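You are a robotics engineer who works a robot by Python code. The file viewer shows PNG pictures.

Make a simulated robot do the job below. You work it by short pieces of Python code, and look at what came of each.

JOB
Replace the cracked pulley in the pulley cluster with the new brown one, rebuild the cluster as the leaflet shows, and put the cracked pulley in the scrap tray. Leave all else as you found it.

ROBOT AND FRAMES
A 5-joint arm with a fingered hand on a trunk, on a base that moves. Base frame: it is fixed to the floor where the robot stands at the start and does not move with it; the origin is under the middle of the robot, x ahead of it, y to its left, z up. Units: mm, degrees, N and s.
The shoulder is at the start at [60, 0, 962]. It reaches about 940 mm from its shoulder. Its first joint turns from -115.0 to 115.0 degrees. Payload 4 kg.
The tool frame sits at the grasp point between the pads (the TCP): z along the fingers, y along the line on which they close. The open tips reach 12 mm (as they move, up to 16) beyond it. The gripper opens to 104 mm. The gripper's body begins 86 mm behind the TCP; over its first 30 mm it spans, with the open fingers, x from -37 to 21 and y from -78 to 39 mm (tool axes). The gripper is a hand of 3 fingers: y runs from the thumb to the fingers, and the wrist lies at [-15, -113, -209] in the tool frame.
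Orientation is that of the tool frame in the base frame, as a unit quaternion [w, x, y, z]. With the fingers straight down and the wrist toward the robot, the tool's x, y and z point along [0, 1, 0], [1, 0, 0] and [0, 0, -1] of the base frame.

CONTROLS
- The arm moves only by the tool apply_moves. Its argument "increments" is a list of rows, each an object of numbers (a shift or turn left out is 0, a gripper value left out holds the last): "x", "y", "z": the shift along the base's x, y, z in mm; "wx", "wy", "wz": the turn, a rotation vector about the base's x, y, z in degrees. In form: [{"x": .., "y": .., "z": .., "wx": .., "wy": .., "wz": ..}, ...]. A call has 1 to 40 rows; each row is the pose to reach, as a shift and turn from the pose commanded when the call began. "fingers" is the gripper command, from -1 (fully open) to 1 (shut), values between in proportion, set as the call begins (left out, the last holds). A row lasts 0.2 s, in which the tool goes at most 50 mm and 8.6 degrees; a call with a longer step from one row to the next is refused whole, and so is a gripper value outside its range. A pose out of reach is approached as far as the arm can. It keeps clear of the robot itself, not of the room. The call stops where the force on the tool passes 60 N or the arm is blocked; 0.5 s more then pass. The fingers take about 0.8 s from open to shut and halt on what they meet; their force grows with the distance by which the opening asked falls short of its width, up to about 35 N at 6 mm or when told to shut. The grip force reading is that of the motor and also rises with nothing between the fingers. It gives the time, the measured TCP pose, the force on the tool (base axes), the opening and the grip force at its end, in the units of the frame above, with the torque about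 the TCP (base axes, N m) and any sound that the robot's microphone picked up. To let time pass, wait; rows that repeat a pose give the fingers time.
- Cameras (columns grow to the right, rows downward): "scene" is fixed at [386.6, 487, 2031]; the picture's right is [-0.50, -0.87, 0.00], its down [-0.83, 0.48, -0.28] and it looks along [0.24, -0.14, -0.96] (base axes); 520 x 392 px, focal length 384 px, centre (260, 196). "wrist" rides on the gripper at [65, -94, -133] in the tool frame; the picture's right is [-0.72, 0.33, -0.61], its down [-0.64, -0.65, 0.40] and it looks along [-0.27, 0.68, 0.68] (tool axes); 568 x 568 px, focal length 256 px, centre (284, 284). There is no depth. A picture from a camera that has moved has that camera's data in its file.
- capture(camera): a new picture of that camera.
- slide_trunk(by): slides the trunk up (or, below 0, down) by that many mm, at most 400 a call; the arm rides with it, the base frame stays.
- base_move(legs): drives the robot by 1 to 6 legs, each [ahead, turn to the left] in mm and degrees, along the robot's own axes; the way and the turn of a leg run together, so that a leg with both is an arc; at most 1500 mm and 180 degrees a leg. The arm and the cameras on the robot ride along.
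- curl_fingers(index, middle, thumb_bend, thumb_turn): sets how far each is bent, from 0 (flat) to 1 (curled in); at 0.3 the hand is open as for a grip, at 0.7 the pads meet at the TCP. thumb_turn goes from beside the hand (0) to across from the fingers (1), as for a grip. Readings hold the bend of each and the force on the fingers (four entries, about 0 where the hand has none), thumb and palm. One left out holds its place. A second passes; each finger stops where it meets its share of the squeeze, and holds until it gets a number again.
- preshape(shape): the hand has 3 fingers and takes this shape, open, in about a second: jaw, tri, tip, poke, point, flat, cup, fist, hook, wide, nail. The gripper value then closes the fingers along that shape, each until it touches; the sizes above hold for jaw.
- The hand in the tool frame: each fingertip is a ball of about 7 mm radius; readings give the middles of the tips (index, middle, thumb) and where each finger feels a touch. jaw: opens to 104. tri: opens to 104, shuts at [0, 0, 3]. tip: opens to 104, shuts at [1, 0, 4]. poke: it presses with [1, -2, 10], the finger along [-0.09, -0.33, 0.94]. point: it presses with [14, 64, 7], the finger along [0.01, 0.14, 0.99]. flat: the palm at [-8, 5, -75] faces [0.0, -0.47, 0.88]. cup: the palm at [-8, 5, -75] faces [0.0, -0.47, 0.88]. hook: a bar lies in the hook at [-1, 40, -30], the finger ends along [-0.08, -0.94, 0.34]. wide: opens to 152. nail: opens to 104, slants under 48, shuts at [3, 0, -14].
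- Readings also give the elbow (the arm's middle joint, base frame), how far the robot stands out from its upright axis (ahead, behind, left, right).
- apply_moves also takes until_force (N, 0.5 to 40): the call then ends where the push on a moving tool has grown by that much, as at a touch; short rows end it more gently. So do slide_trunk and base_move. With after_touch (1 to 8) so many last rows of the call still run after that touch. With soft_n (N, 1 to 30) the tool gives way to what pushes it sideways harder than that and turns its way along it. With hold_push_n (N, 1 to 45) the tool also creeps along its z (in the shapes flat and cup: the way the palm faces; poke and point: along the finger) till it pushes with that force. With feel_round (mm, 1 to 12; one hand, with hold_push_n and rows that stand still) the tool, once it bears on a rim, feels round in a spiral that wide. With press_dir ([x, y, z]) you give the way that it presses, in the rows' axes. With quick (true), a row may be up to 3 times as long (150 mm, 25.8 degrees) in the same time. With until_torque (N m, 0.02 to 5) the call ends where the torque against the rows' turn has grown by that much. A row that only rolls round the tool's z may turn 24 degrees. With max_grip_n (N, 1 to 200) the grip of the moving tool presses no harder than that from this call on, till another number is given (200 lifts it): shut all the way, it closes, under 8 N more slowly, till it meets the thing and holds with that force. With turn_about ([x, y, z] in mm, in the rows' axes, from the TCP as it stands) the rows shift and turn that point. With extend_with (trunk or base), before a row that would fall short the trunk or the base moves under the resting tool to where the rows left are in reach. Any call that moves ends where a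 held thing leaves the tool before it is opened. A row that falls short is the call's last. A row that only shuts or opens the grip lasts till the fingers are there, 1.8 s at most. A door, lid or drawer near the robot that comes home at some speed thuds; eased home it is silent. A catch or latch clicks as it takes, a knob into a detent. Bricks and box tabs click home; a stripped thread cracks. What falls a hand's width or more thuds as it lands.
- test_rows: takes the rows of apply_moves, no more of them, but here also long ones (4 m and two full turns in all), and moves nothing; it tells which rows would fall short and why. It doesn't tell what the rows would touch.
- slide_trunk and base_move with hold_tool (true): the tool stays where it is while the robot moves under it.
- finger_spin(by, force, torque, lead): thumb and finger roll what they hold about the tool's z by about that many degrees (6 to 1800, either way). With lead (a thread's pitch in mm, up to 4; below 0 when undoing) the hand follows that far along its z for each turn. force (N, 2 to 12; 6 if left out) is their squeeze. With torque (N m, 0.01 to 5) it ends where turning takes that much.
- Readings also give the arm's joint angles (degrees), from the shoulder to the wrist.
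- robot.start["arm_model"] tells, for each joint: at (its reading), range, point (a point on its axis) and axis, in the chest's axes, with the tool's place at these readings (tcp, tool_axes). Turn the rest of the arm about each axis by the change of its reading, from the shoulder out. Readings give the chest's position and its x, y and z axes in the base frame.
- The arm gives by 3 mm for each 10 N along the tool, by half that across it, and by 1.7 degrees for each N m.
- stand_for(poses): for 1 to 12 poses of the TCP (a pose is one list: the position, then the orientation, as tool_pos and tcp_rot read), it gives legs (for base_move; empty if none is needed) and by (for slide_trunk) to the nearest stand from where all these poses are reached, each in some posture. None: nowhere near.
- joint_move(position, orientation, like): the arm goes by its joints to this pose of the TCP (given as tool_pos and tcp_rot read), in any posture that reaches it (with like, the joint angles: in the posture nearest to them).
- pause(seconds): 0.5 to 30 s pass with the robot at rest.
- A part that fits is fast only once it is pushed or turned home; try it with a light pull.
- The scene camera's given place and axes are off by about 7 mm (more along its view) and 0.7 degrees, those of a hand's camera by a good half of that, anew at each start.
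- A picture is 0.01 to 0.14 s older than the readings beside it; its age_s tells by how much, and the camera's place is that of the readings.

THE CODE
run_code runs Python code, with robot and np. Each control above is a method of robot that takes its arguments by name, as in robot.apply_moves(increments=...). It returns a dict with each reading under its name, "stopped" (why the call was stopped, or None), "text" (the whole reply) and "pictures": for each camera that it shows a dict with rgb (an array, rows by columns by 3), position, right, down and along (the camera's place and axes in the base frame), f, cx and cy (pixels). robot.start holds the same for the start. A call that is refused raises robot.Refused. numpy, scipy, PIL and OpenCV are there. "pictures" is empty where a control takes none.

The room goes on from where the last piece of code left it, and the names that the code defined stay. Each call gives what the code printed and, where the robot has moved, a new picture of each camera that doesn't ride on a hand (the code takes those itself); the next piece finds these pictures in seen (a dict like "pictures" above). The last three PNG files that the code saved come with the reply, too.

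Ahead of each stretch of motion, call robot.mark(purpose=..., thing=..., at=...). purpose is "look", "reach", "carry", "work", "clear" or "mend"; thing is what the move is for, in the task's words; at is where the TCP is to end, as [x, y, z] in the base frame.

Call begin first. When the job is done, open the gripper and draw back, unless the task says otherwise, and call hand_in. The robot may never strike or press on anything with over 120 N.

Request:
begin()

```text
The code runs in /workdir/runs/start0.
t: 0.0
tool_pos: [589.5, -331.1, 1019.5]
tcp_rot: [-0.002, 0.883, 0.469, 0.003]
force: [-0.9, 0.8, 0.0]
wrist_torque: [0.01, -0.01, 0.0]
finger_gap: 103.8
grasp_force: 0.1
shape: jaw
bend: [0.3, 0.3, 0.3, 0.97]
finger forces: [0.0, 0.0, 0.1, 0.0, 0.0, 0.1]
fingertips: [[6.1, 57.8, 3.7], [-11.0, 58.5, 3.9], [-0.3, -59.5, 1.5]]
joint angles: [33.5, 20.7, 0.0, 81.3, 0.0, 40.9, 0.7]
elbow: [189.4, -86.2, 1266.2]
trunk travel left (down, up): [-475.0, 515.0]
robot x, y, heading: [2.0, -0.6, 0.2]
stands out: [651.0, 286.0, 326.0, 391.0]
chest position: [0.1, -0.8, 962.2]
chest axes: [[1.0, 0.0, 0.0], [0.0, 1.0, 0.0], [0.0, 0.0, 1.0]]
at 0 s; pictures: scene
```

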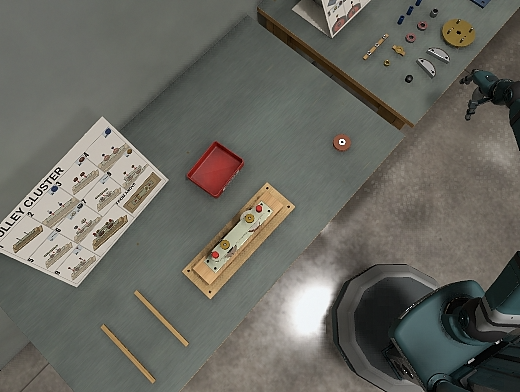

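```python
from PIL import Image
import pprint
s=robot.start
for k,v in s.items():
    if k not in('pictures','text'): print(k, v)
p=s['pictures']['scene']
print({k:v for k,v in p.items() if k!='rgb'})
im=Image.fromarray(p['rgb']); im.resize((1560,1176),Image.LANCZOS).save('scene0.png')
im.crop((0,100,180,300)).resize((1260,1400),Image.LANCZOS).save('leaf0.png')
w=robot.capture(camera='wrist')
print(w['text'])
Image.fromarray(w['pictures']['wrist']['rgb']).resize((1136,1136),Image.LANCZOS).save('w0.png')
```

```text
stopped None
t 0.0
tool_pos [589.5, -331.1, 1019.5]
tcp_rot [-0.002, 0.883, 0.469, 0.003]
force [-0.9, 0.8, 0.0]
wrist_torque [0.01, -0.01, 0.0]
finger_gap 103.8
grasp_force 0.1
shape jaw
bend [0.3, 0.3, 0.3, 0.97]
finger forces [0.0, 0.0, 0.1, 0.0, 0.0, 0.1]
fingertips [[6.1, 57.8, 3.7], [-11.0, 58.5, 3.9], [-0.3, -59.5, 1.5]]
joint angles [33.5, 20.7, 0.0, 81.3, 0.0, 40.9, 0.7]
elbow [189.4, -86.2, 1266.2]
trunk travel left (down, up) [-475.0, 515.0]
robot x, y, heading [2.0, -0.6, 0.2]
stands out [651.0, 286.0, 326.0, 391.0]
chest position [0.1, -0.8, 962.2]
chest axes [[1.0, 0.0, 0.0], [0.0, 1.0, 0.0], [0.0, 0.0, 1.0]]
arm_model {'at': [33.52, 20.74, 0.0, 81.32, 0.0, 40.93, 0.7], 'range': [[-112.0, 112.0], [-18.0, 155.0], [0.0, 0.0], [2.0, 147.0], [0.0, 0.0], [-115.0, 115.0], [-172.0, 172.0]], 'point': [[60.0, 0.0, -99.9], [60.0, 0.0, 0.1], [90.0, -19.9, 95.3], [189.3, -85.7, 304.2], [288.3, -151.3, 317.0], [484.9, -281.5, 266.7], [520.1, -304.7, 210.8]], 'axis': [[0.0, 0.0, -1.0], [0.5522, 0.8337, 0.0], [0.0, 0.0, 0.0], [0.5522, 0.8337, 0.0], [0.0, 0.0, 0.0], [0.5522, 0.8337, 0.0], [0.5018, -0.3324, -0.7986]], 'slides': [False, False, False, False, False, False, False], 'tcp': [588.3, -331.3, 57.6], 'tool_axes': [[0.5603, 0.8283, 0.0073], [0.8283, -0.5603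, 0.0001], [0.0042, 0.006, -1.0]]}
{'position': array([ 386.6,  487. , 2031. ]), 'right': array([-0.5013, -0.8653,  0.    ]), 'down': array([-0.8309,  0.4814, -0.2791]), 'along': array([ 0.2415, -0.1399, -0.9603]), 'f': 384.4, 'cx': 260.0, 'cy': 196.0, 'age_s': 0.028}
taken
at 0 s; pictures: scene0.png, leaf0.png, w0.png
```

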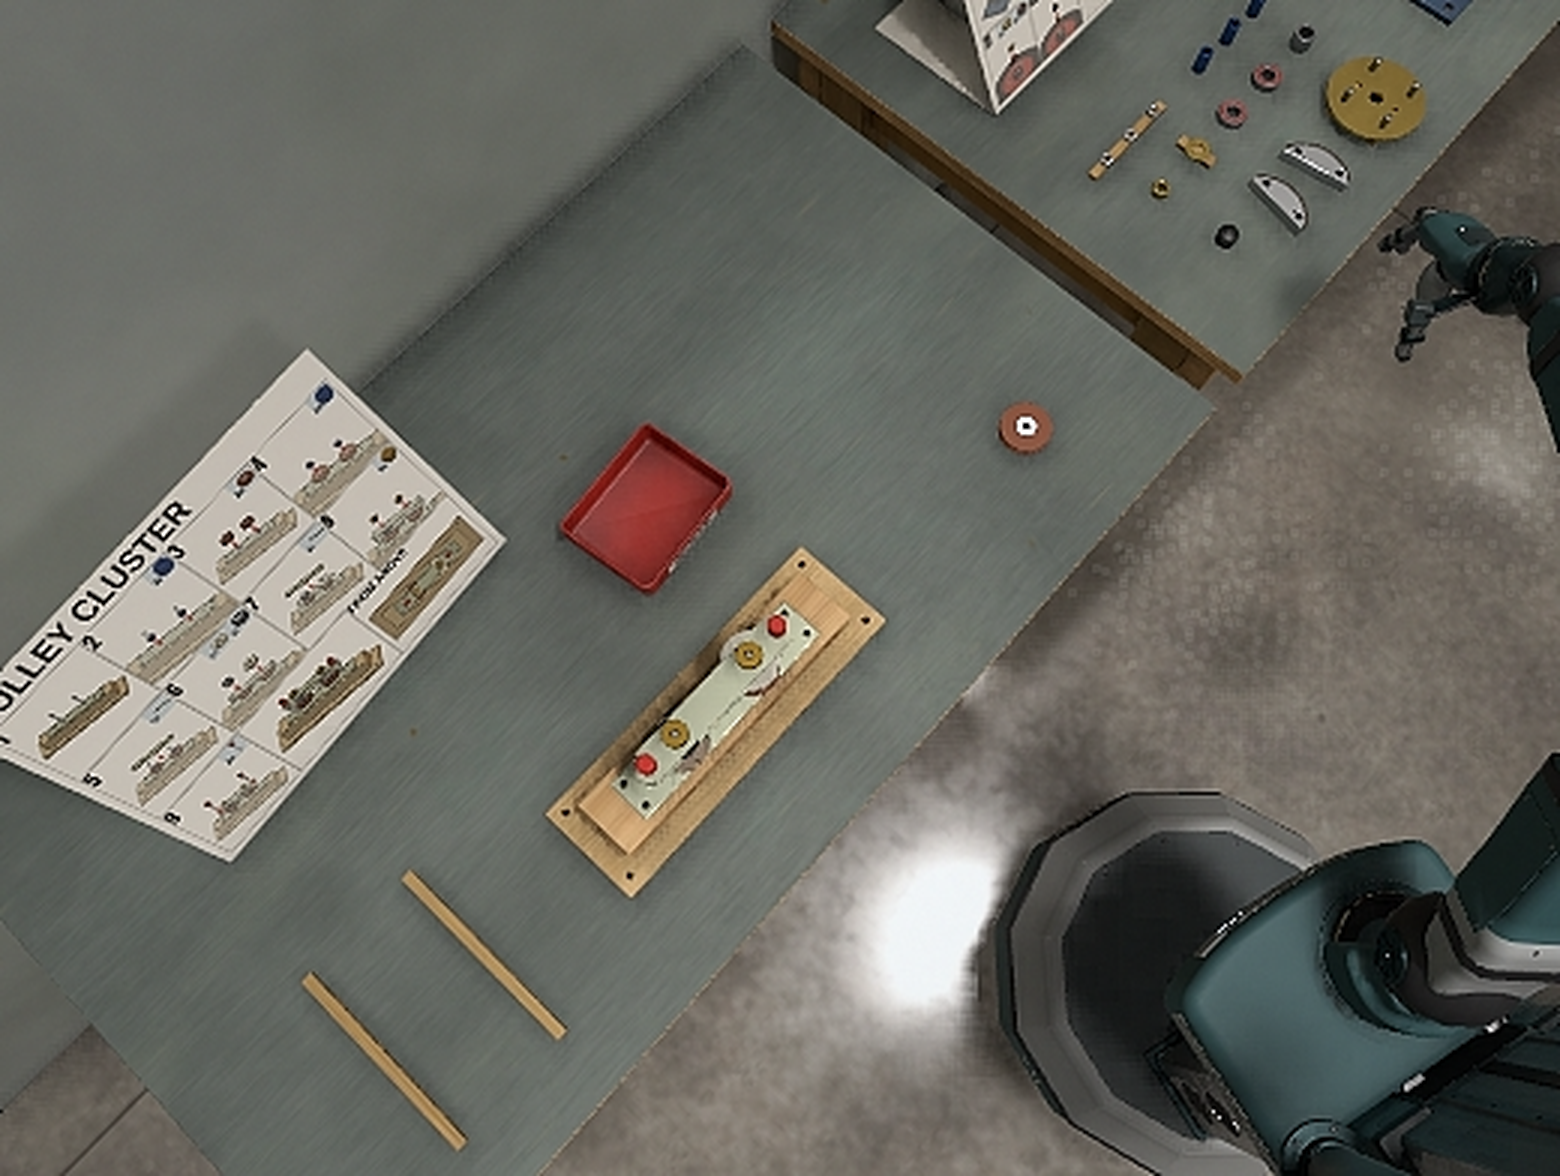

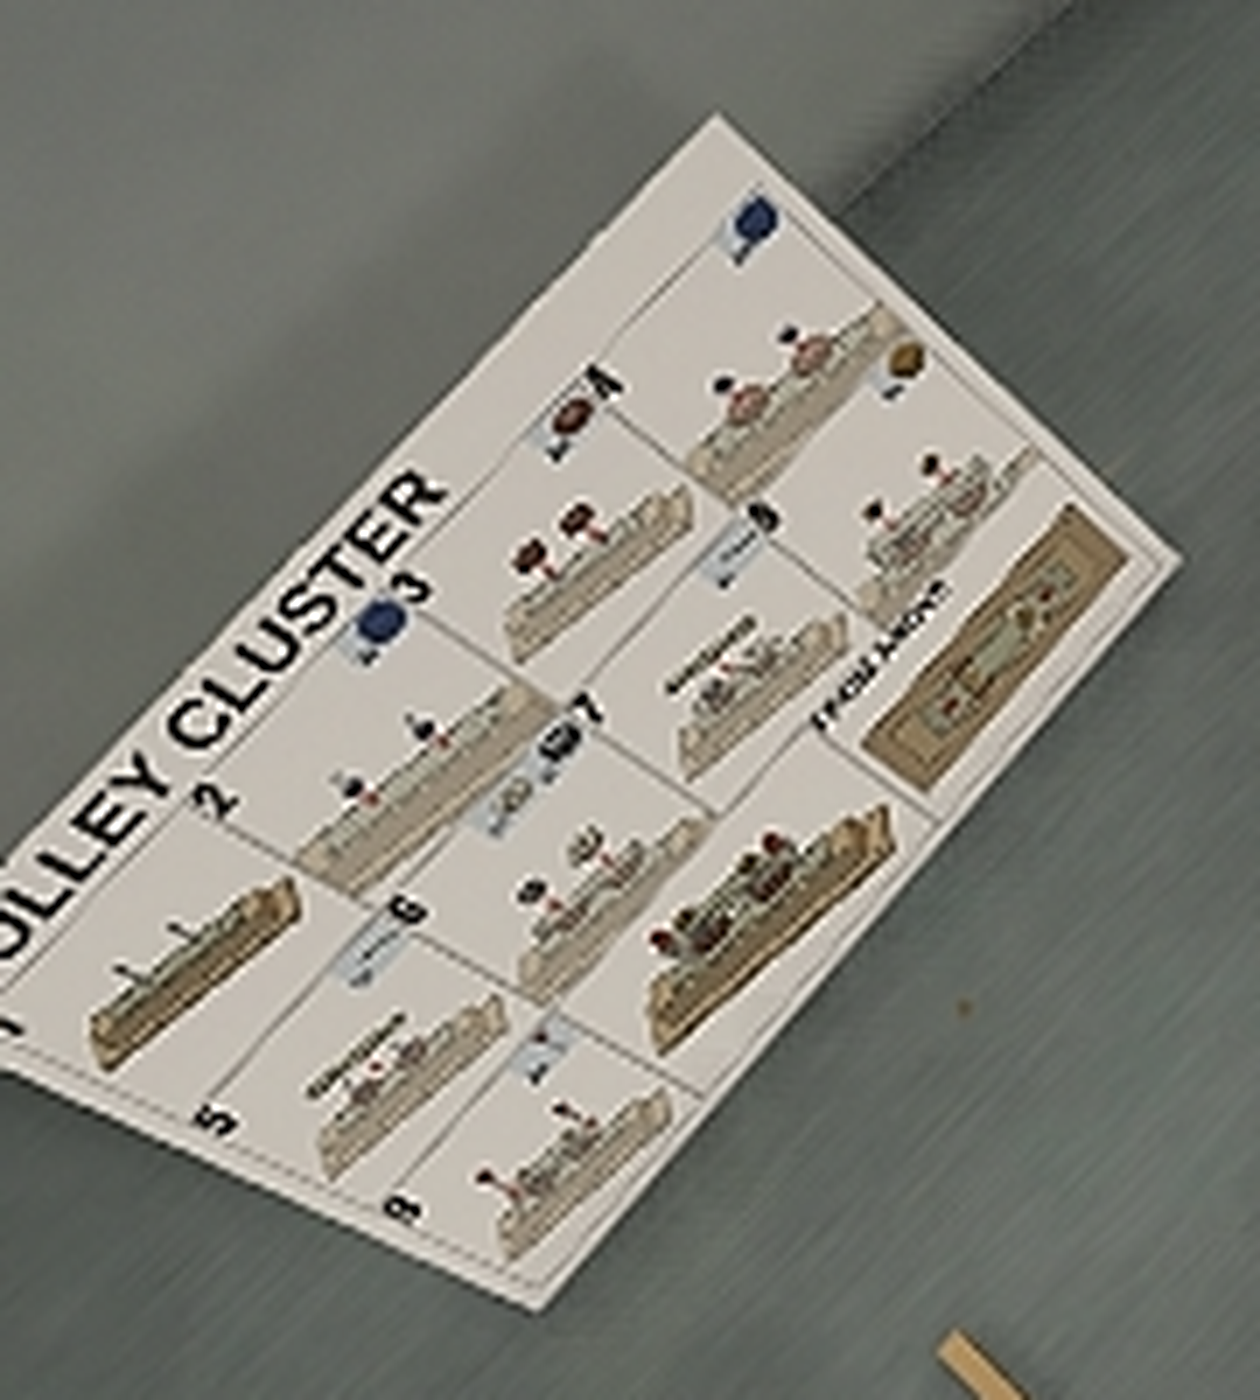

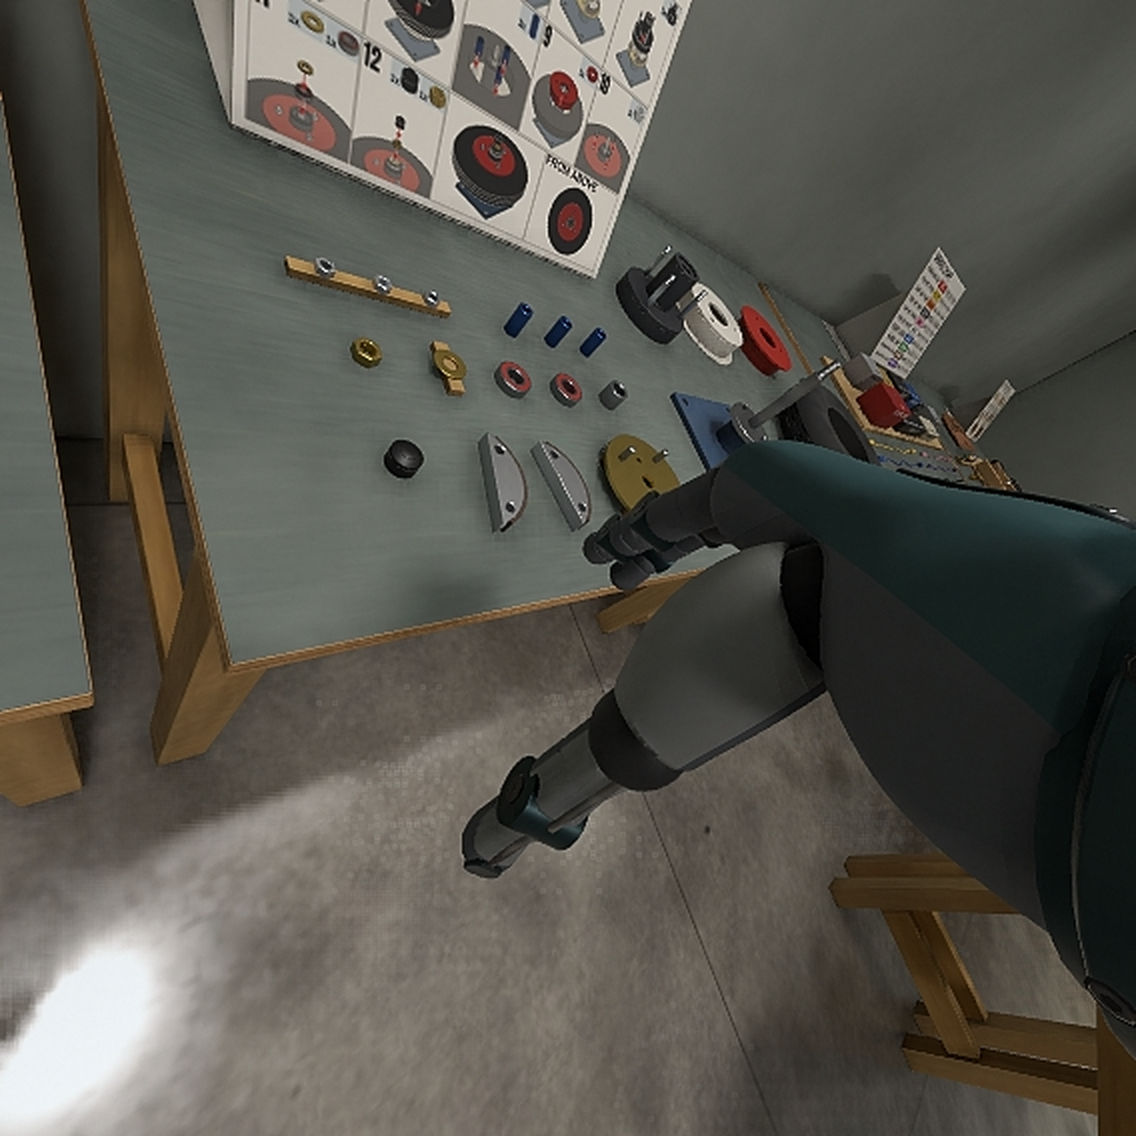

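```python
from scipy.spatial.transform import Rotation as Rot
import cv2
np.set_printoptions(precision=2,suppress=True)
def ray(p,u,v):
    d=np.array(p['along'])+np.array(p['right'])*(u-p['cx'])/p['f']+np.array(p['down'])*(v-p['cy'])/p['f']
    return np.array(p['position'],float),d/np.linalg.norm(d)
def onz(p,u,v,z):
    o,d=ray(p,u,v); return o+d*(z-o[2])/d[2]
def proj(p,X):
    d=np.array(X,float)-p['position']
    return np.array([p['cx']+p['f']*(d@p['right'])/(d@p['along']),p['cy']+p['f']*(d@p['down'])/(d@p['along'])])
def tri(obs):
    A=np.zeros((3,3));b=np.zeros(3);L=[]
    for p,u,v in obs:
        o,d=ray(p,u,v);M=np.eye(3)-np.outer(d,d);A+=M;b+=M@o;L.append((M,o))
    X=np.linalg.solve(A,b)
    return X,[round(float(np.linalg.norm(M@(X-o))),2) for M,o in L]
S0=s['pictures']['scene'];W0=w['pictures']['wrist']
print({k:v for k,v in W0.items() if k!='rgb'})
print('corner',tri([(S0,1213/3,407/3),(W0,92/2,695/2)]))
print('corner2',tri([(S0,1241/3,377/3),(W0,230/2,666/2)]))
print('cap',tri([(S0,1227/3,236/3),(W0,403/2,456/2)]))
def crop(p,box,k,name,grid=0):
    im=Image.fromarray(p['rgb']).crop(box).resize((int((box[2]-box[0])*k),int((box[3]-box[1])*k)),Image.BICUBIC)
    if grid:
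        from PIL import ImageDraw
        d=ImageDraw.Draw(im)
        for u in range((box[0]//grid+1)*grid,box[2],grid):
            d.line([((u-box[0])*k,0),((u-box[0])*k,8)],fill=(255,255,0)); d.text(((u-box[0])*k+2,8),str(u),fill=(255,255,0))
        for v in range((box[1]//grid+1)*grid,box[3],grid):
            d.line([(0,(v-box[1])*k),(8,(v-box[1])*k)],fill=(255,255,0)); d.text((10,(v-box[1])*k-4),str(v),fill=(255,255,0))
    im.save(name)
crop(S0,(175,175,305,305),10,'c0.png',10)
crop(S0,(322,122,362,162),20,'c1.png',10)
```

```text
{'position': array([ 547.3, -226.1, 1153.1]), 'right': array([-0.13, -0.78,  0.61]), 'down': array([-0.9 , -0.16, -0.41]), 'along': array([ 0.42, -0.6 , -0.68]), 'f': 255.9, 'cx': 284.0, 'cy': 284.0, 'age_s': 0.016}
corner (array([ 620.77, -207.15,  853.05]), [1.88, 1.88])
corner2 (array([ 635.61, -256.41,  852.54]), [1.29, 1.29])
cap (array([ 786.4 , -340.05,  867.59]), [0.18, 0.18])
at 0 s; pictures: c0.png, c1.png
```

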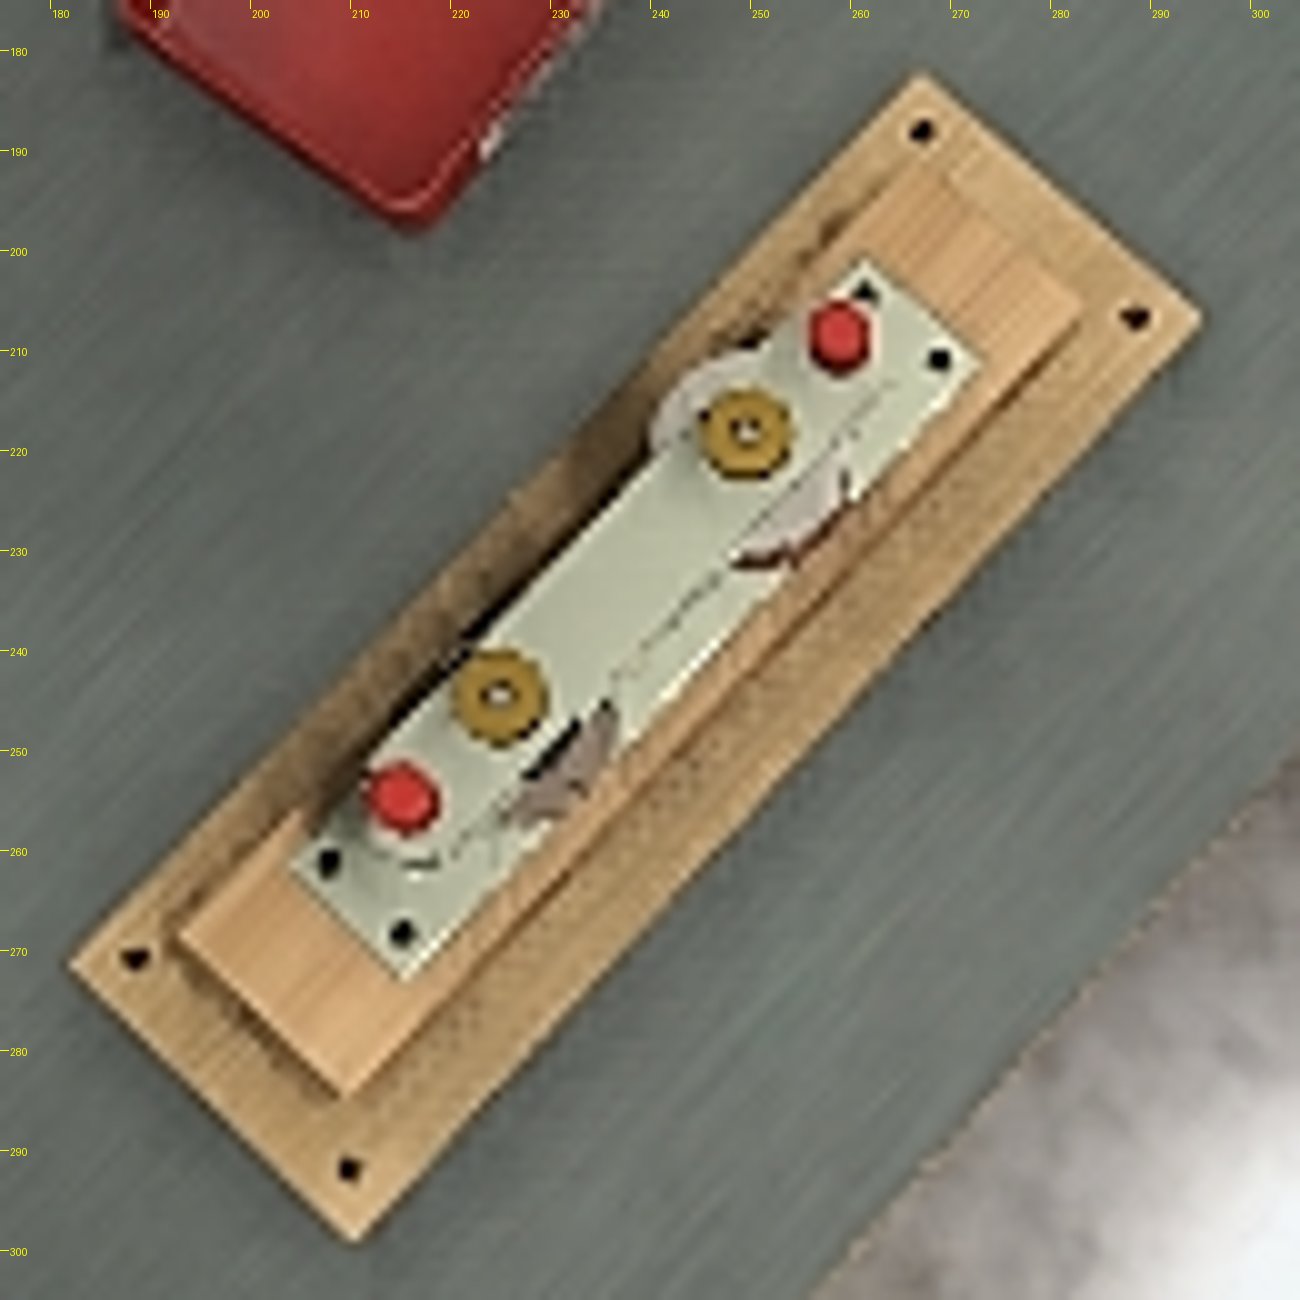

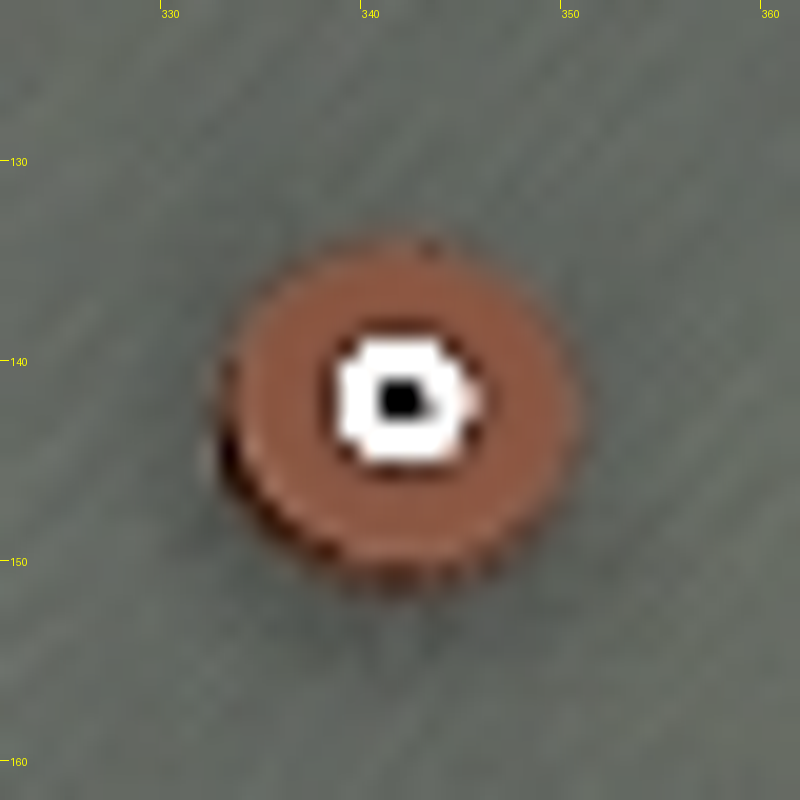

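```python
ZT=852
for n,(u,v,h) in dict(board1=(267,182,10),board2=(295.5,206.5,10),board3=(210.3,299.5,10),board4=(181.5,271,10),pinR=(258.9,208.6,110),nutR=(249.6,218,100),nutL=(224.9,244.6,100),pinL=(215.4,254.8,110),new=(342,142,14),
  tray1=(216,141.5,30),tray2=(244,161,30),tray3=(216,196,30),tray4=(186,175,30),s1a=(136,291.5,10),s1b=(187,345,10),s2a=(102.5,325.5,10),s2b=(154,381.5,10),
  leafBR=(168.5,180,0),leafBL=(77.5,287,0),e1=(404,136,0),e2=(181,391,0),back1=(248,15,0),back2=(120,130,0),left1=(0,305,0),left2=(74,391,0)).items():
    print(n,onz(S0,u,v,ZT+h))
AM=s['arm_model']
def fk(q):  # chest frame
    R=np.eye(3);t=np.zeros(3)
    for i in range(7):
        a=np.array(AM['axis'][i],float)
        if np.linalg.norm(a)<.5: continue
        Ri=Rot.from_rotvec(a/np.linalg.norm(a)*np.radians(q[i]-AM['at'][i])).as_matrix();p=np.array(AM['point'][i])
        t=R@(p-Ri@p)+t;R=R@Ri
    return R@np.array(AM['tcp'])+t,R@np.array(AM['tool_axes']).T
print(fk([0,20.74,0,81.32,0,40.93,0.7]));print(fk([0,20.74,0,81.32,0,40.93,0]))
```

```text
board1 [709.73 273.92 862.  ]
board2 [594.94 237.41 862.  ]
board3 [479.85 601.7  862.  ]
board4 [595.98 637.6  862.  ]
pinR [624.45 352.86 962.  ]
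nutR [615.94 388.7  952.  ]
nutL [584.09 486.97 952.  ]
pinL [570.52 523.38 962.  ]
new [704.43  -8.94 866.  ]
tray1 [906.59 350.84 882.  ]
tray2 [802.03 305.45 882.  ]
tray3 [744.21 438.12 882.  ]
tray4 [852.74 487.46 882.  ]
s1a [610.02 780.86 862.  ]
s1b [402.61 717.88 862.  ]
s2a [571.74 904.8  862.  ]
s2b [363.93 840.39 862.  ]
leafBR [878.01 544.21 852.  ]
leafBL [711.45 929.11 852.  ]
e1 [ 622.47 -206.44  852.  ]
e2 [304.23 788.88 852.  ]
back1 [1308.87    4.01  852.  ]
back2 [1118.95  606.65  852.  ]
left1 [ 777.88 1147.    852.  ]
left2 [ 453.54 1046.6   852.  ]
(array([683.39,  15.54,  57.6 ]), array([[ 0.01,  1.  ,  0.  ],
       [ 1.  , -0.01,  0.01],
       [ 0.01,  0.  , -1.  ]]))
(array([683.24,  15.11,  57.49]), array([[-0.,  1.,  0.],
       [ 1.,  0., -0.],
       [-0.,  0., -1.]]))
at 0 s; pictures: none, as the robot has not moved
```

```python
def show(r,keys=('t','stopped','tool_pos','tcp_rot','force','wrist_torque','finger_gap','grasp_force','finger forces','fingertips')):
    global last
    last=r
    print(' | '.join(f"{k}={r.get(k)}" for k in keys))
    extra=[k for k in r if k not in s and k not in('pictures','text')]
    if extra: print('   ',{k:r[k] for k in extra})
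robot.mark(purpose='reach',thing='pulley cluster',at=[530,682,1120])
r=robot.slide_trunk(by=100);show(r)
r=robot.base_move(legs=[[0,75.5],[201,0]]);print(r['text'])
last=r
PICS={}
def snap(name,k=2):
    c=robot.capture(camera='wrist');p=c['pictures']['wrist'];p['tool_pos']=np.array(last['tool_pos']);p['tcp_rot']=np.array(last['tcp_rot']);p['tips']=last['fingertips'];PICS[name]=p
    if k: Image.fromarray(p['rgb']).resize((568*k,568*k),Image.BICUBIC).save(name+'.png')
    return p
p=snap('w1');print({k:v for k,v in p.items() if k!='rgb'})
```

```text
t=1.8 | stopped=None | tool_pos=[588.2, -330.3, 1118.1] | tcp_rot=[-0.002, 0.883, 0.469, 0.003] | force=[0.7, -0.4, -0.5] | wrist_torque=[0.01, -0.01, -0.01] | finger_gap=103.8 | grasp_force=0.0 | finger forces=[0.1, 0.0, 0.1, 0.1, 0.0, 0.0] | fingertips=[[6.1, 57.8, 3.7], [-11.0, 58.5, 3.9], [-0.3, -59.5, 1.5]]
t: 6.9
tool_pos: [497.8, 694.9, 1119.7]
tcp_rot: [-0.003, 0.398, 0.917, 0.002]
force: [-0.3, 0.0, -0.3]
wrist_torque: [0.0, 0.05, 0.05]
finger_gap: 103.8
grasp_force: 0.1
shape: jaw
bend: [0.3, 0.3, 0.3, 0.97]
finger forces: [0.1, 0.0, 0.0, 0.1, 0.0, 0.0]
fingertips: [[6.1, 57.8, 3.7], [-11.0, 58.5, 3.9], [-0.3, -59.5, 1.5]]
joint angles: [33.5, 20.8, 0.0, 81.2, 0.0, 41.0, 0.7]
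elbow: [169.3, 361.7, 1363.8]
trunk travel left (down, up): [-575.0, 415.0]
robot x, y, heading: [45.8, 189.8, 77.0]
stands out: [652.0, 286.0, 326.0, 391.0]
chest position: [44.3, 194.1, 1062.0]
chest axes: [[0.2216, 0.9751, -0.0006], [-0.9751, 0.2216, 0.0], [0.0002, 0.0006, 1.0]]
{'position': array([ 385.2,  677.1, 1252.4]), 'right': array([ 0.73, -0.3 ,  0.61]), 'down': array([-0.04, -0.91, -0.41]), 'along': array([ 0.68,  0.27, -0.68]), 'f': 255.9, 'cx': 284.0, 'cy': 284.0, 'age_s': 0.028, 'tool_pos': array([ 497.8,  694.9, 1119.7]), 'tcp_rot': array([-0.  ,  0.4 ,  0.92,  0.  ]), 'tips': [[6.1, 57.8, 3.7], [-11.0, 58.5, 3.9], [-0.3, -59.5, 1.5]]}
at 7 s; pictures: scene, w1.png
```

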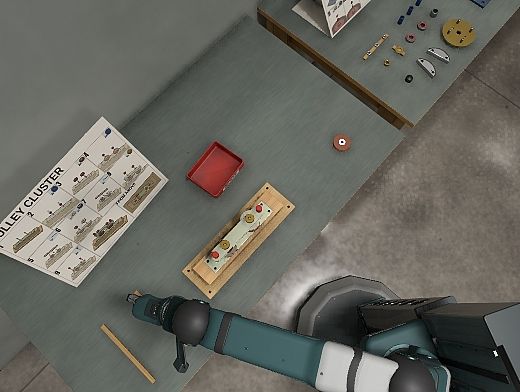

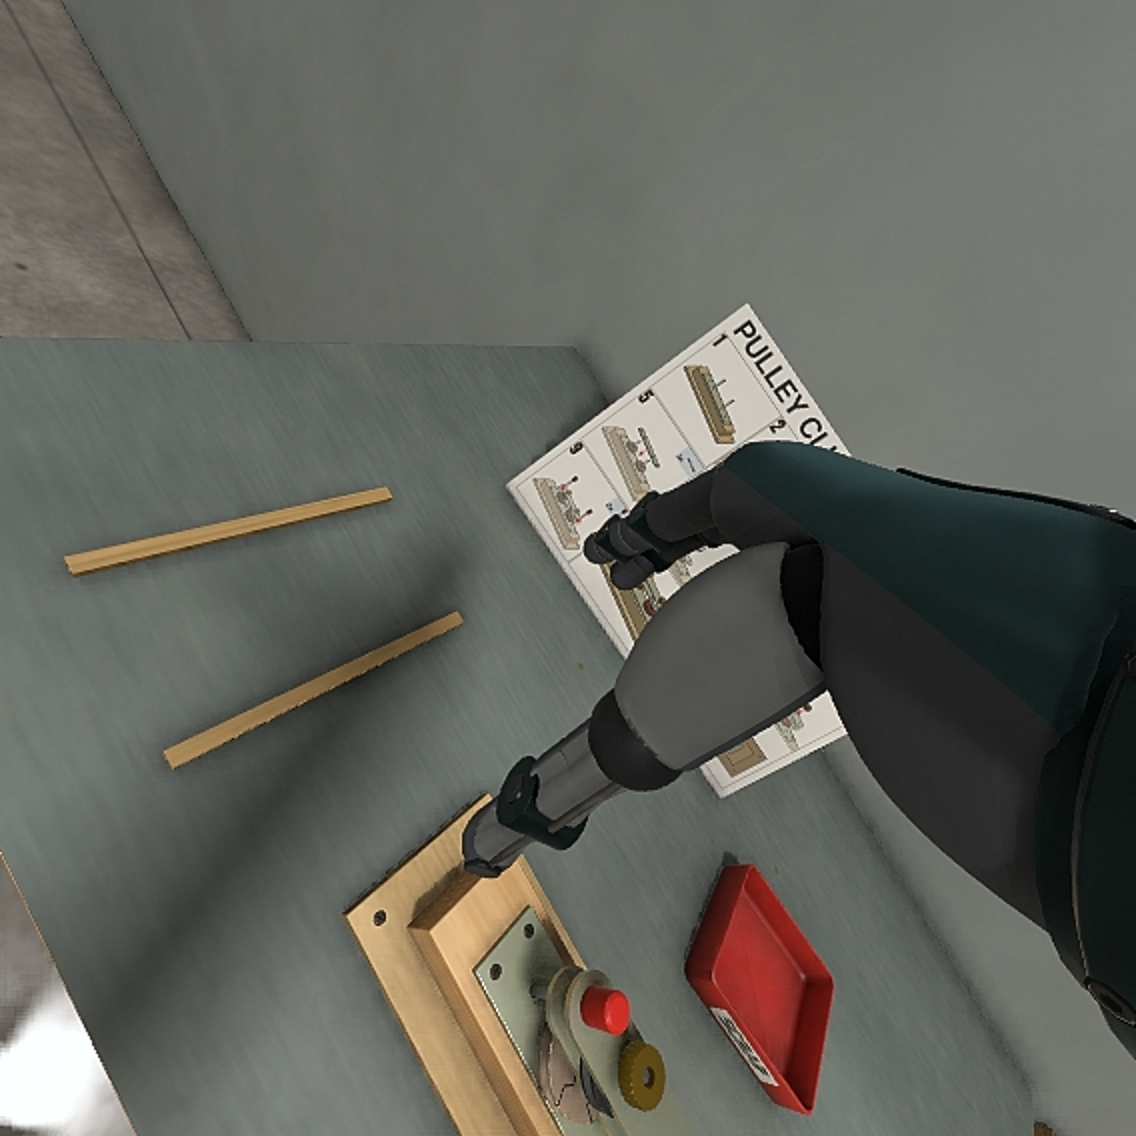

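```python
W1=PICS['w1']
LTL=tri([(S0,-32,232),(W1,748/2,304/2)])
print('BL',tri([(S0,77.5,287),(W1,506/2,486/2)]))
print('BR',tri([(S0,168.5,180),(W1,722/2,797/2)]))
print('pinL',tri([(S0,215.4,254.8),(W1,616/2,1012/2)]))
print('nutL',tri([(S0,224.9,244.6),(W1,648/2,1076/2)]))
print('b3',tri([(S0,210.3,299.5),(W1,344/2,913/2)]))
print('screw',tri([(S0,210,291.9),(W1,379/2,917/2)]))
print('screw2',tri([(S0,215.3,268.3),(W1,496/2,971/2)]))
print('screw3',tri([(S0,208,261.1),(W1,529/2,931/2)]))
print('s1',tri([(S0,136,291.5),(W1,461/2,616/2)]),tri([(S0,187,345),(W1,167/2,758/2)]))
print('s2',tri([(S0,102.5,325.5),(W1,390/2,491/2)]),tri([(S0,154,381.5),(W1,68/2,564/2)]))
print('num9',tri([(S0,57.3,272.7),(W1,576/2,448/2)]),'num2',tri([(S0,30.5,214.5),(W1,778/2,427/2)]))
crop(W1,(220,440,380,568),8,'c0.png',10)
```

```text
BL (array([700.61, 916.84, 889.07]), [1.7, 1.7])
BR (array([870.79, 547.9 , 875.34]), [5.3, 5.3])
pinL (array([570.66, 527.05, 990.55]), [6.79, 6.79])
nutL (array([582.88, 491.01, 985.61]), [6.31, 6.31])
b3 (array([486.09, 606.36, 858.22]), [7.27, 7.27])
screw (array([504.56, 596.26, 864.75]), [6.79, 6.79])
screw2 (array([550.2 , 547.91, 912.23]), [6.57, 6.57])
screw3 (array([578.08, 556.74, 914.35]), [6.53, 6.53])
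s1 (array([602.27, 776.66, 900.67]), [5.39, 5.39]) (array([408.41, 727.78, 836.78]), [7.27, 7.27])
s2 (array([563.17, 888.8 , 910.56]), [1.58, 1.58]) (array([371.2 , 813.2 , 953.02]), [5.51, 5.51])
num9 (array([745.74, 924.55, 956.47]), [1.39, 1.39]) num2 (array([ 866.42,  870.99, 1097.81]), [0.74, 0.74])
at 7 s; pictures: c0.png
```

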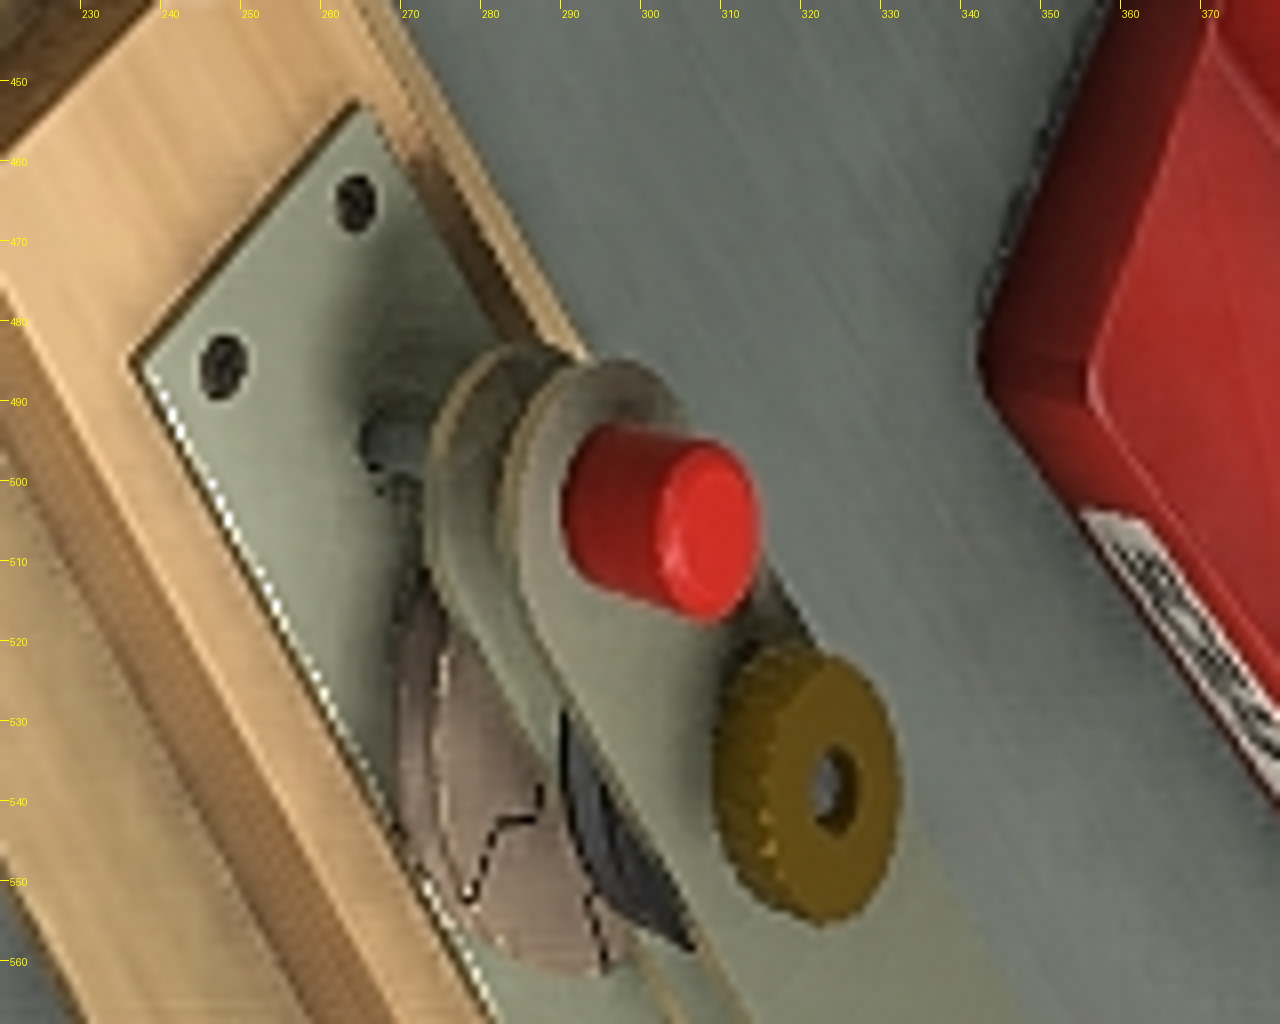

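```python
def q2R(q): return Rot.from_quat([q[1],q[2],q[3],q[0]]).as_matrix()
def R2q(R):
    x,y,z,w_=Rot.from_matrix(R).as_quat(); return [float(w_),float(x),float(y),float(z)]
Rt=q2R(W1['tcp_rot'])
CAMP=Rt.T@(W1['position']-W1['tool_pos']); CAMR=Rt.T@np.array([W1['right'],W1['down'],W1['along']]).T
print(CAMP,CAMR)
def chest(): return np.array(last['chest position']),np.array(last['chest axes']).T
def fkw(q):
    c,A=chest();p,R=fk(q);return c+A@p,A@R
print(fkw(last['joint angles']),last['tool_pos'])
def camat(p,R):
    M=R@CAMR;return dict(position=p+R@CAMP,right=M[:,0],down=M[:,1],along=M[:,2],f=255.9,cx=284,cy=284)
mask=np.zeros((568,568),np.uint8)
cv2.fillPoly(mask,[np.array([(290,270),(320,245),(380,218),(450,230),(568,255),(568,530),(520,470),(440,400),(410,350),(340,390),(300,410),(250,440),(228,430),(232,410),(255,380),(295,350),(315,315),(300,295)],np.int32)],1)
NV=np.array([0.9537,0.3007,0]);TV=np.array([-0.3007,0.9537,0])
BL=np.array([711,929,855.]);BR=np.array([878,544,855.]);UP=np.array([0,0,1.])*.906+NV*.42
LP=np.array([BL+(BR-BL)*a+UP*b for a in np.linspace(0.03,.97,7) for b in np.linspace(10,280,5)])
def score(q):
    p,R=fkw(q);c=camat(p,R)
    nrm=np.cross(BR-BL,UP);nrm/=np.linalg.norm(nrm)
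    if nrm@(c['position']-BL)<0:nrm=-nrm
    if (p-BL)@nrm<110 or p[2]<1050: return -1
    out=[]
    for X in LP:
        if (X-c['position'])@c['along']<20: return -1
        u=proj(c,X)
        if not(2<u[0]<566 and 2<u[1]<566) or mask[int(u[1]),int(u[0])]: out.append(0);continue
        a=proj(c,X+TV)-u;b=proj(c,X+UP)-u
        out.append(np.linalg.svd(np.array([a,b]))[1][1])
    out=np.array(out);return out.min()*.5+out.mean()*.5
rng=np.random.default_rng(0)
res=[]
for i in range(12000):
    q=[rng.uniform(35,70),rng.uniform(15,70),0,rng.uniform(20,100),0,rng.uniform(-20,70),rng.uniform(-45,45)]
    sc=score(q)
    if sc>0: res.append((sc,q))
res.sort(key=lambda a:-a[0])
for sc,q in res[:12]:
    p,R=fkw(q);print(round(sc,2),np.array(q),p,R[:,2])
```

```text
[  64.84  -94.24 -132.36] [[-0.72 -0.64 -0.27]
 [ 0.33 -0.65  0.68]
 [-0.61  0.4   0.68]]
(array([ 497.81,  694.75, 1119.44]), array([[-0.68,  0.73, -0.01],
       [ 0.73,  0.68,  0.  ],
       [ 0.01, -0.  , -1.  ]])) [497.8, 694.9, 1119.7]
0.65 [ 52.72  46.51   0.    30.31   0.    48.58 -40.22] [ 771.49  565.37 1219.14] [ 0.51 -0.19 -0.84]
0.65 [ 51.9   34.57   0.    59.99   0.    26.23 -37.8 ] [ 751.55  569.97 1176.69] [ 0.56 -0.14 -0.82]
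0.63 [ 54.86  34.51   0.    56.52   0.    33.94 -42.45] [ 756.51  526.2  1186.71] [ 0.52 -0.22 -0.82]
0.63 [ 51.08  29.24   0.    78.66   0.     6.42 -34.62] [ 731.04  574.4  1134.99] [ 0.62 -0.08 -0.78]
0.6 [ 58.24  32.89   0.    52.39   0.    42.19 -43.97] [ 753.38  477.35 1221.27] [ 0.49 -0.28 -0.83]
0.6 [ 51.79  27.16   0.    71.19   0.    20.49 -38.8 ] [ 723.96  557.75 1186.3 ] [ 0.59 -0.14 -0.8 ]
0.6 [ 49.36  28.21   0.    68.6    0.    21.62 -36.05] [ 715.13  590.32 1193.29] [ 0.58 -0.09 -0.81]
0.58 [ 54.32  23.04   0.    87.16   0.     6.13 -43.11] [ 714.85  515.85 1135.4 ] [ 0.64 -0.18 -0.75]
0.56 [ 49.59  21.13   0.    80.64   0.     9.5  -44.01] [ 700.47  573.5  1210.4 ] [ 0.71 -0.1  -0.69]
0.56 [ 55.61  19.74   0.    80.56   0.    22.91 -22.06] [ 690.84  504.01 1180.95] [ 0.42 -0.08 -0.9 ]
0.56 [ 55.77  19.7    0.    77.08   0.    23.86 -33.61] [ 701.93  498.08 1211.64] [ 0.52 -0.15 -0.84]
0.56 [ 54.3   19.45   0.    76.95   0.    20.86 -43.97] [ 705.56  511.65 1227.3 ] [ 0.63 -0.19 -0.75]
at 7 s; pictures: none, as the robot has not moved
```

```python
from scipy.optimize import least_squares
IDX=[0,1,3,5,6]
def q7(x):
    q=np.zeros(7);q[IDX]=x;return q
CH=chest()
def ik(p,z=(0,0,-1),q0=None):
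    x0=np.array(last['joint angles'] if q0 is None else q0)[IDX]
    z=np.array(z,float);z/=np.linalg.norm(z)
    def f(x):
        P,R=fkw(q7(x));return np.r_[P-p,(R[:,2]-z)*300]
    o=least_squares(f,x0);return q7(o.x),o.cost
def Rdown(p,z=(0,0,-1)):
    q,c=ik(np.array(p,float),z)
    if c>0.05: print('IK residual',p,c)
    return fkw(q)[1]
CP=np.array(last['tool_pos']);CR=q2R(last['tcp_rot'])
def rows_of(poses):
    rows=[]
    for p,R in poses:
        d=np.array(p)-CP;w_=np.degrees(Rot.from_matrix(R@CR.T).as_rotvec())
        rows.append(dict(x=float(d[0]),y=float(d[1]),z=float(d[2]),wx=float(w_[0]),wy=float(w_[1]),wz=float(w_[2])))
    return rows
def run(poses,quiet=False,**kw):
    global CP,CR,last
    r=robot.apply_moves(increments=rows_of(poses),**kw);last=r
    if r['stopped'] or any(k in kw for k in('hold_push_n','soft_n')):
        CP=np.array(r['tool_pos']);CR=q2R(r['tcp_rot'])
    else: CP=np.array(poses[-1][0],float);CR=poses[-1][1]
    if not quiet:
        show(r);print('    meas-cmd',np.array(r['tool_pos'])-CP,np.degrees(Rot.from_matrix(q2R(r['tcp_rot'])@CR.T).as_rotvec()))
    return r
q0=np.array(last['joint angles']);q1=np.array([52,33,0,63,0,25,-37.])
poses=[fkw(q0+(q1-q0)*(.5-.5*np.cos(np.pi*a))) for a in np.linspace(0,1,13)[1:]]
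print(robot.test_rows(increments=rows_of(poses))['text'])
robot.mark(purpose='look',thing='leaflet',at=[float(a) for a in poses[-1][0]])
r=run(poses)
p=snap('w2')
```

```text
every row is in reach
fingertips at the last pose, as now bent (base frame): [[775.0, 614.0, 1181.0], [787.0, 605.0, 1189.0], [713.0, 518.0, 1158.0]]
t=9.6 | stopped=None | tool_pos=[745.1, 566.2, 1172.7] | tcp_rot=[0.292, 0.319, 0.901, 0.024] | force=[-0.1, -0.1, 0.6] | wrist_torque=[0.0, 0.0, 0.01] | finger_gap=103.8 | grasp_force=0.1 | finger forces=[0.0, 0.1, 0.0, 0.1, 0.0, 0.0] | fingertips=[[6.1, 57.8, 3.7], [-11.0, 58.5, 3.9], [-0.3, -59.5, 1.5]]
    {"joints allow a turn about the tool's z of": [0.0, 0.0]}
    meas-cmd [ 0.16  0.25 -0.3 ] [-0.09  0.54  0.03]
at 10 s; pictures: scene, w2.png
```

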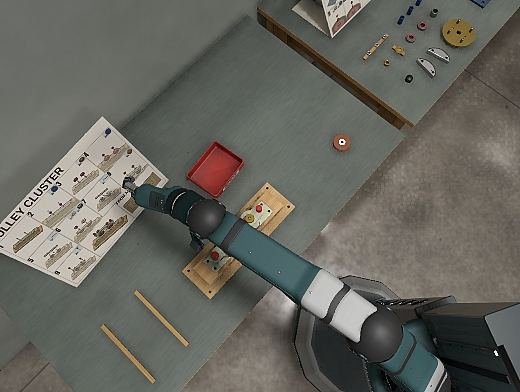

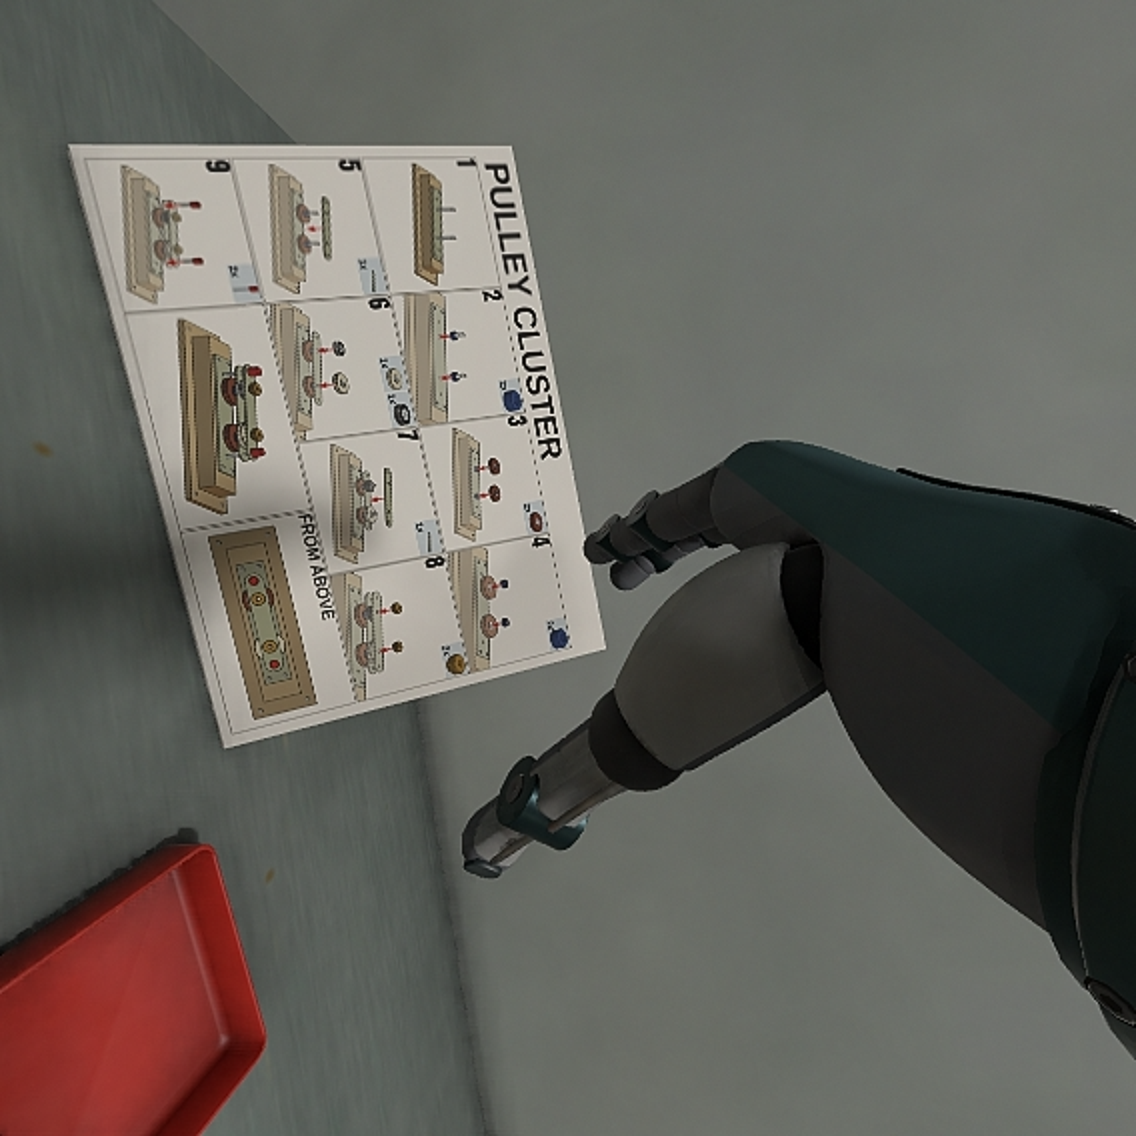

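```python
def avg(n=6):
    return np.mean([robot.capture(camera='wrist')['pictures']['wrist']['rgb'].astype(float) for i in range(n)],0)
A=avg(8)
src=np.float32([[512,146],[606,650],[224,748],[68,144]])/2-.5
dst=np.float32([[0,0],[2100,0],[2100,1640],[0,1640]])
Lf=cv2.warpPerspective(A.astype(np.float32),cv2.getPerspectiveTransform(src,dst),(2100,1640),flags=cv2.INTER_CUBIC)
Lf=np.clip(Lf*1.3,0,255).astype(np.uint8)
Image.fromarray(Lf[150:1150,:1100]).save('l1.png');Image.fromarray(Lf[150:1150,1000:]).save('l2.png');Image.fromarray(Lf[1100:]).save('l3.png')
```

```text
at 10 s; pictures: l1.png, l2.png
```

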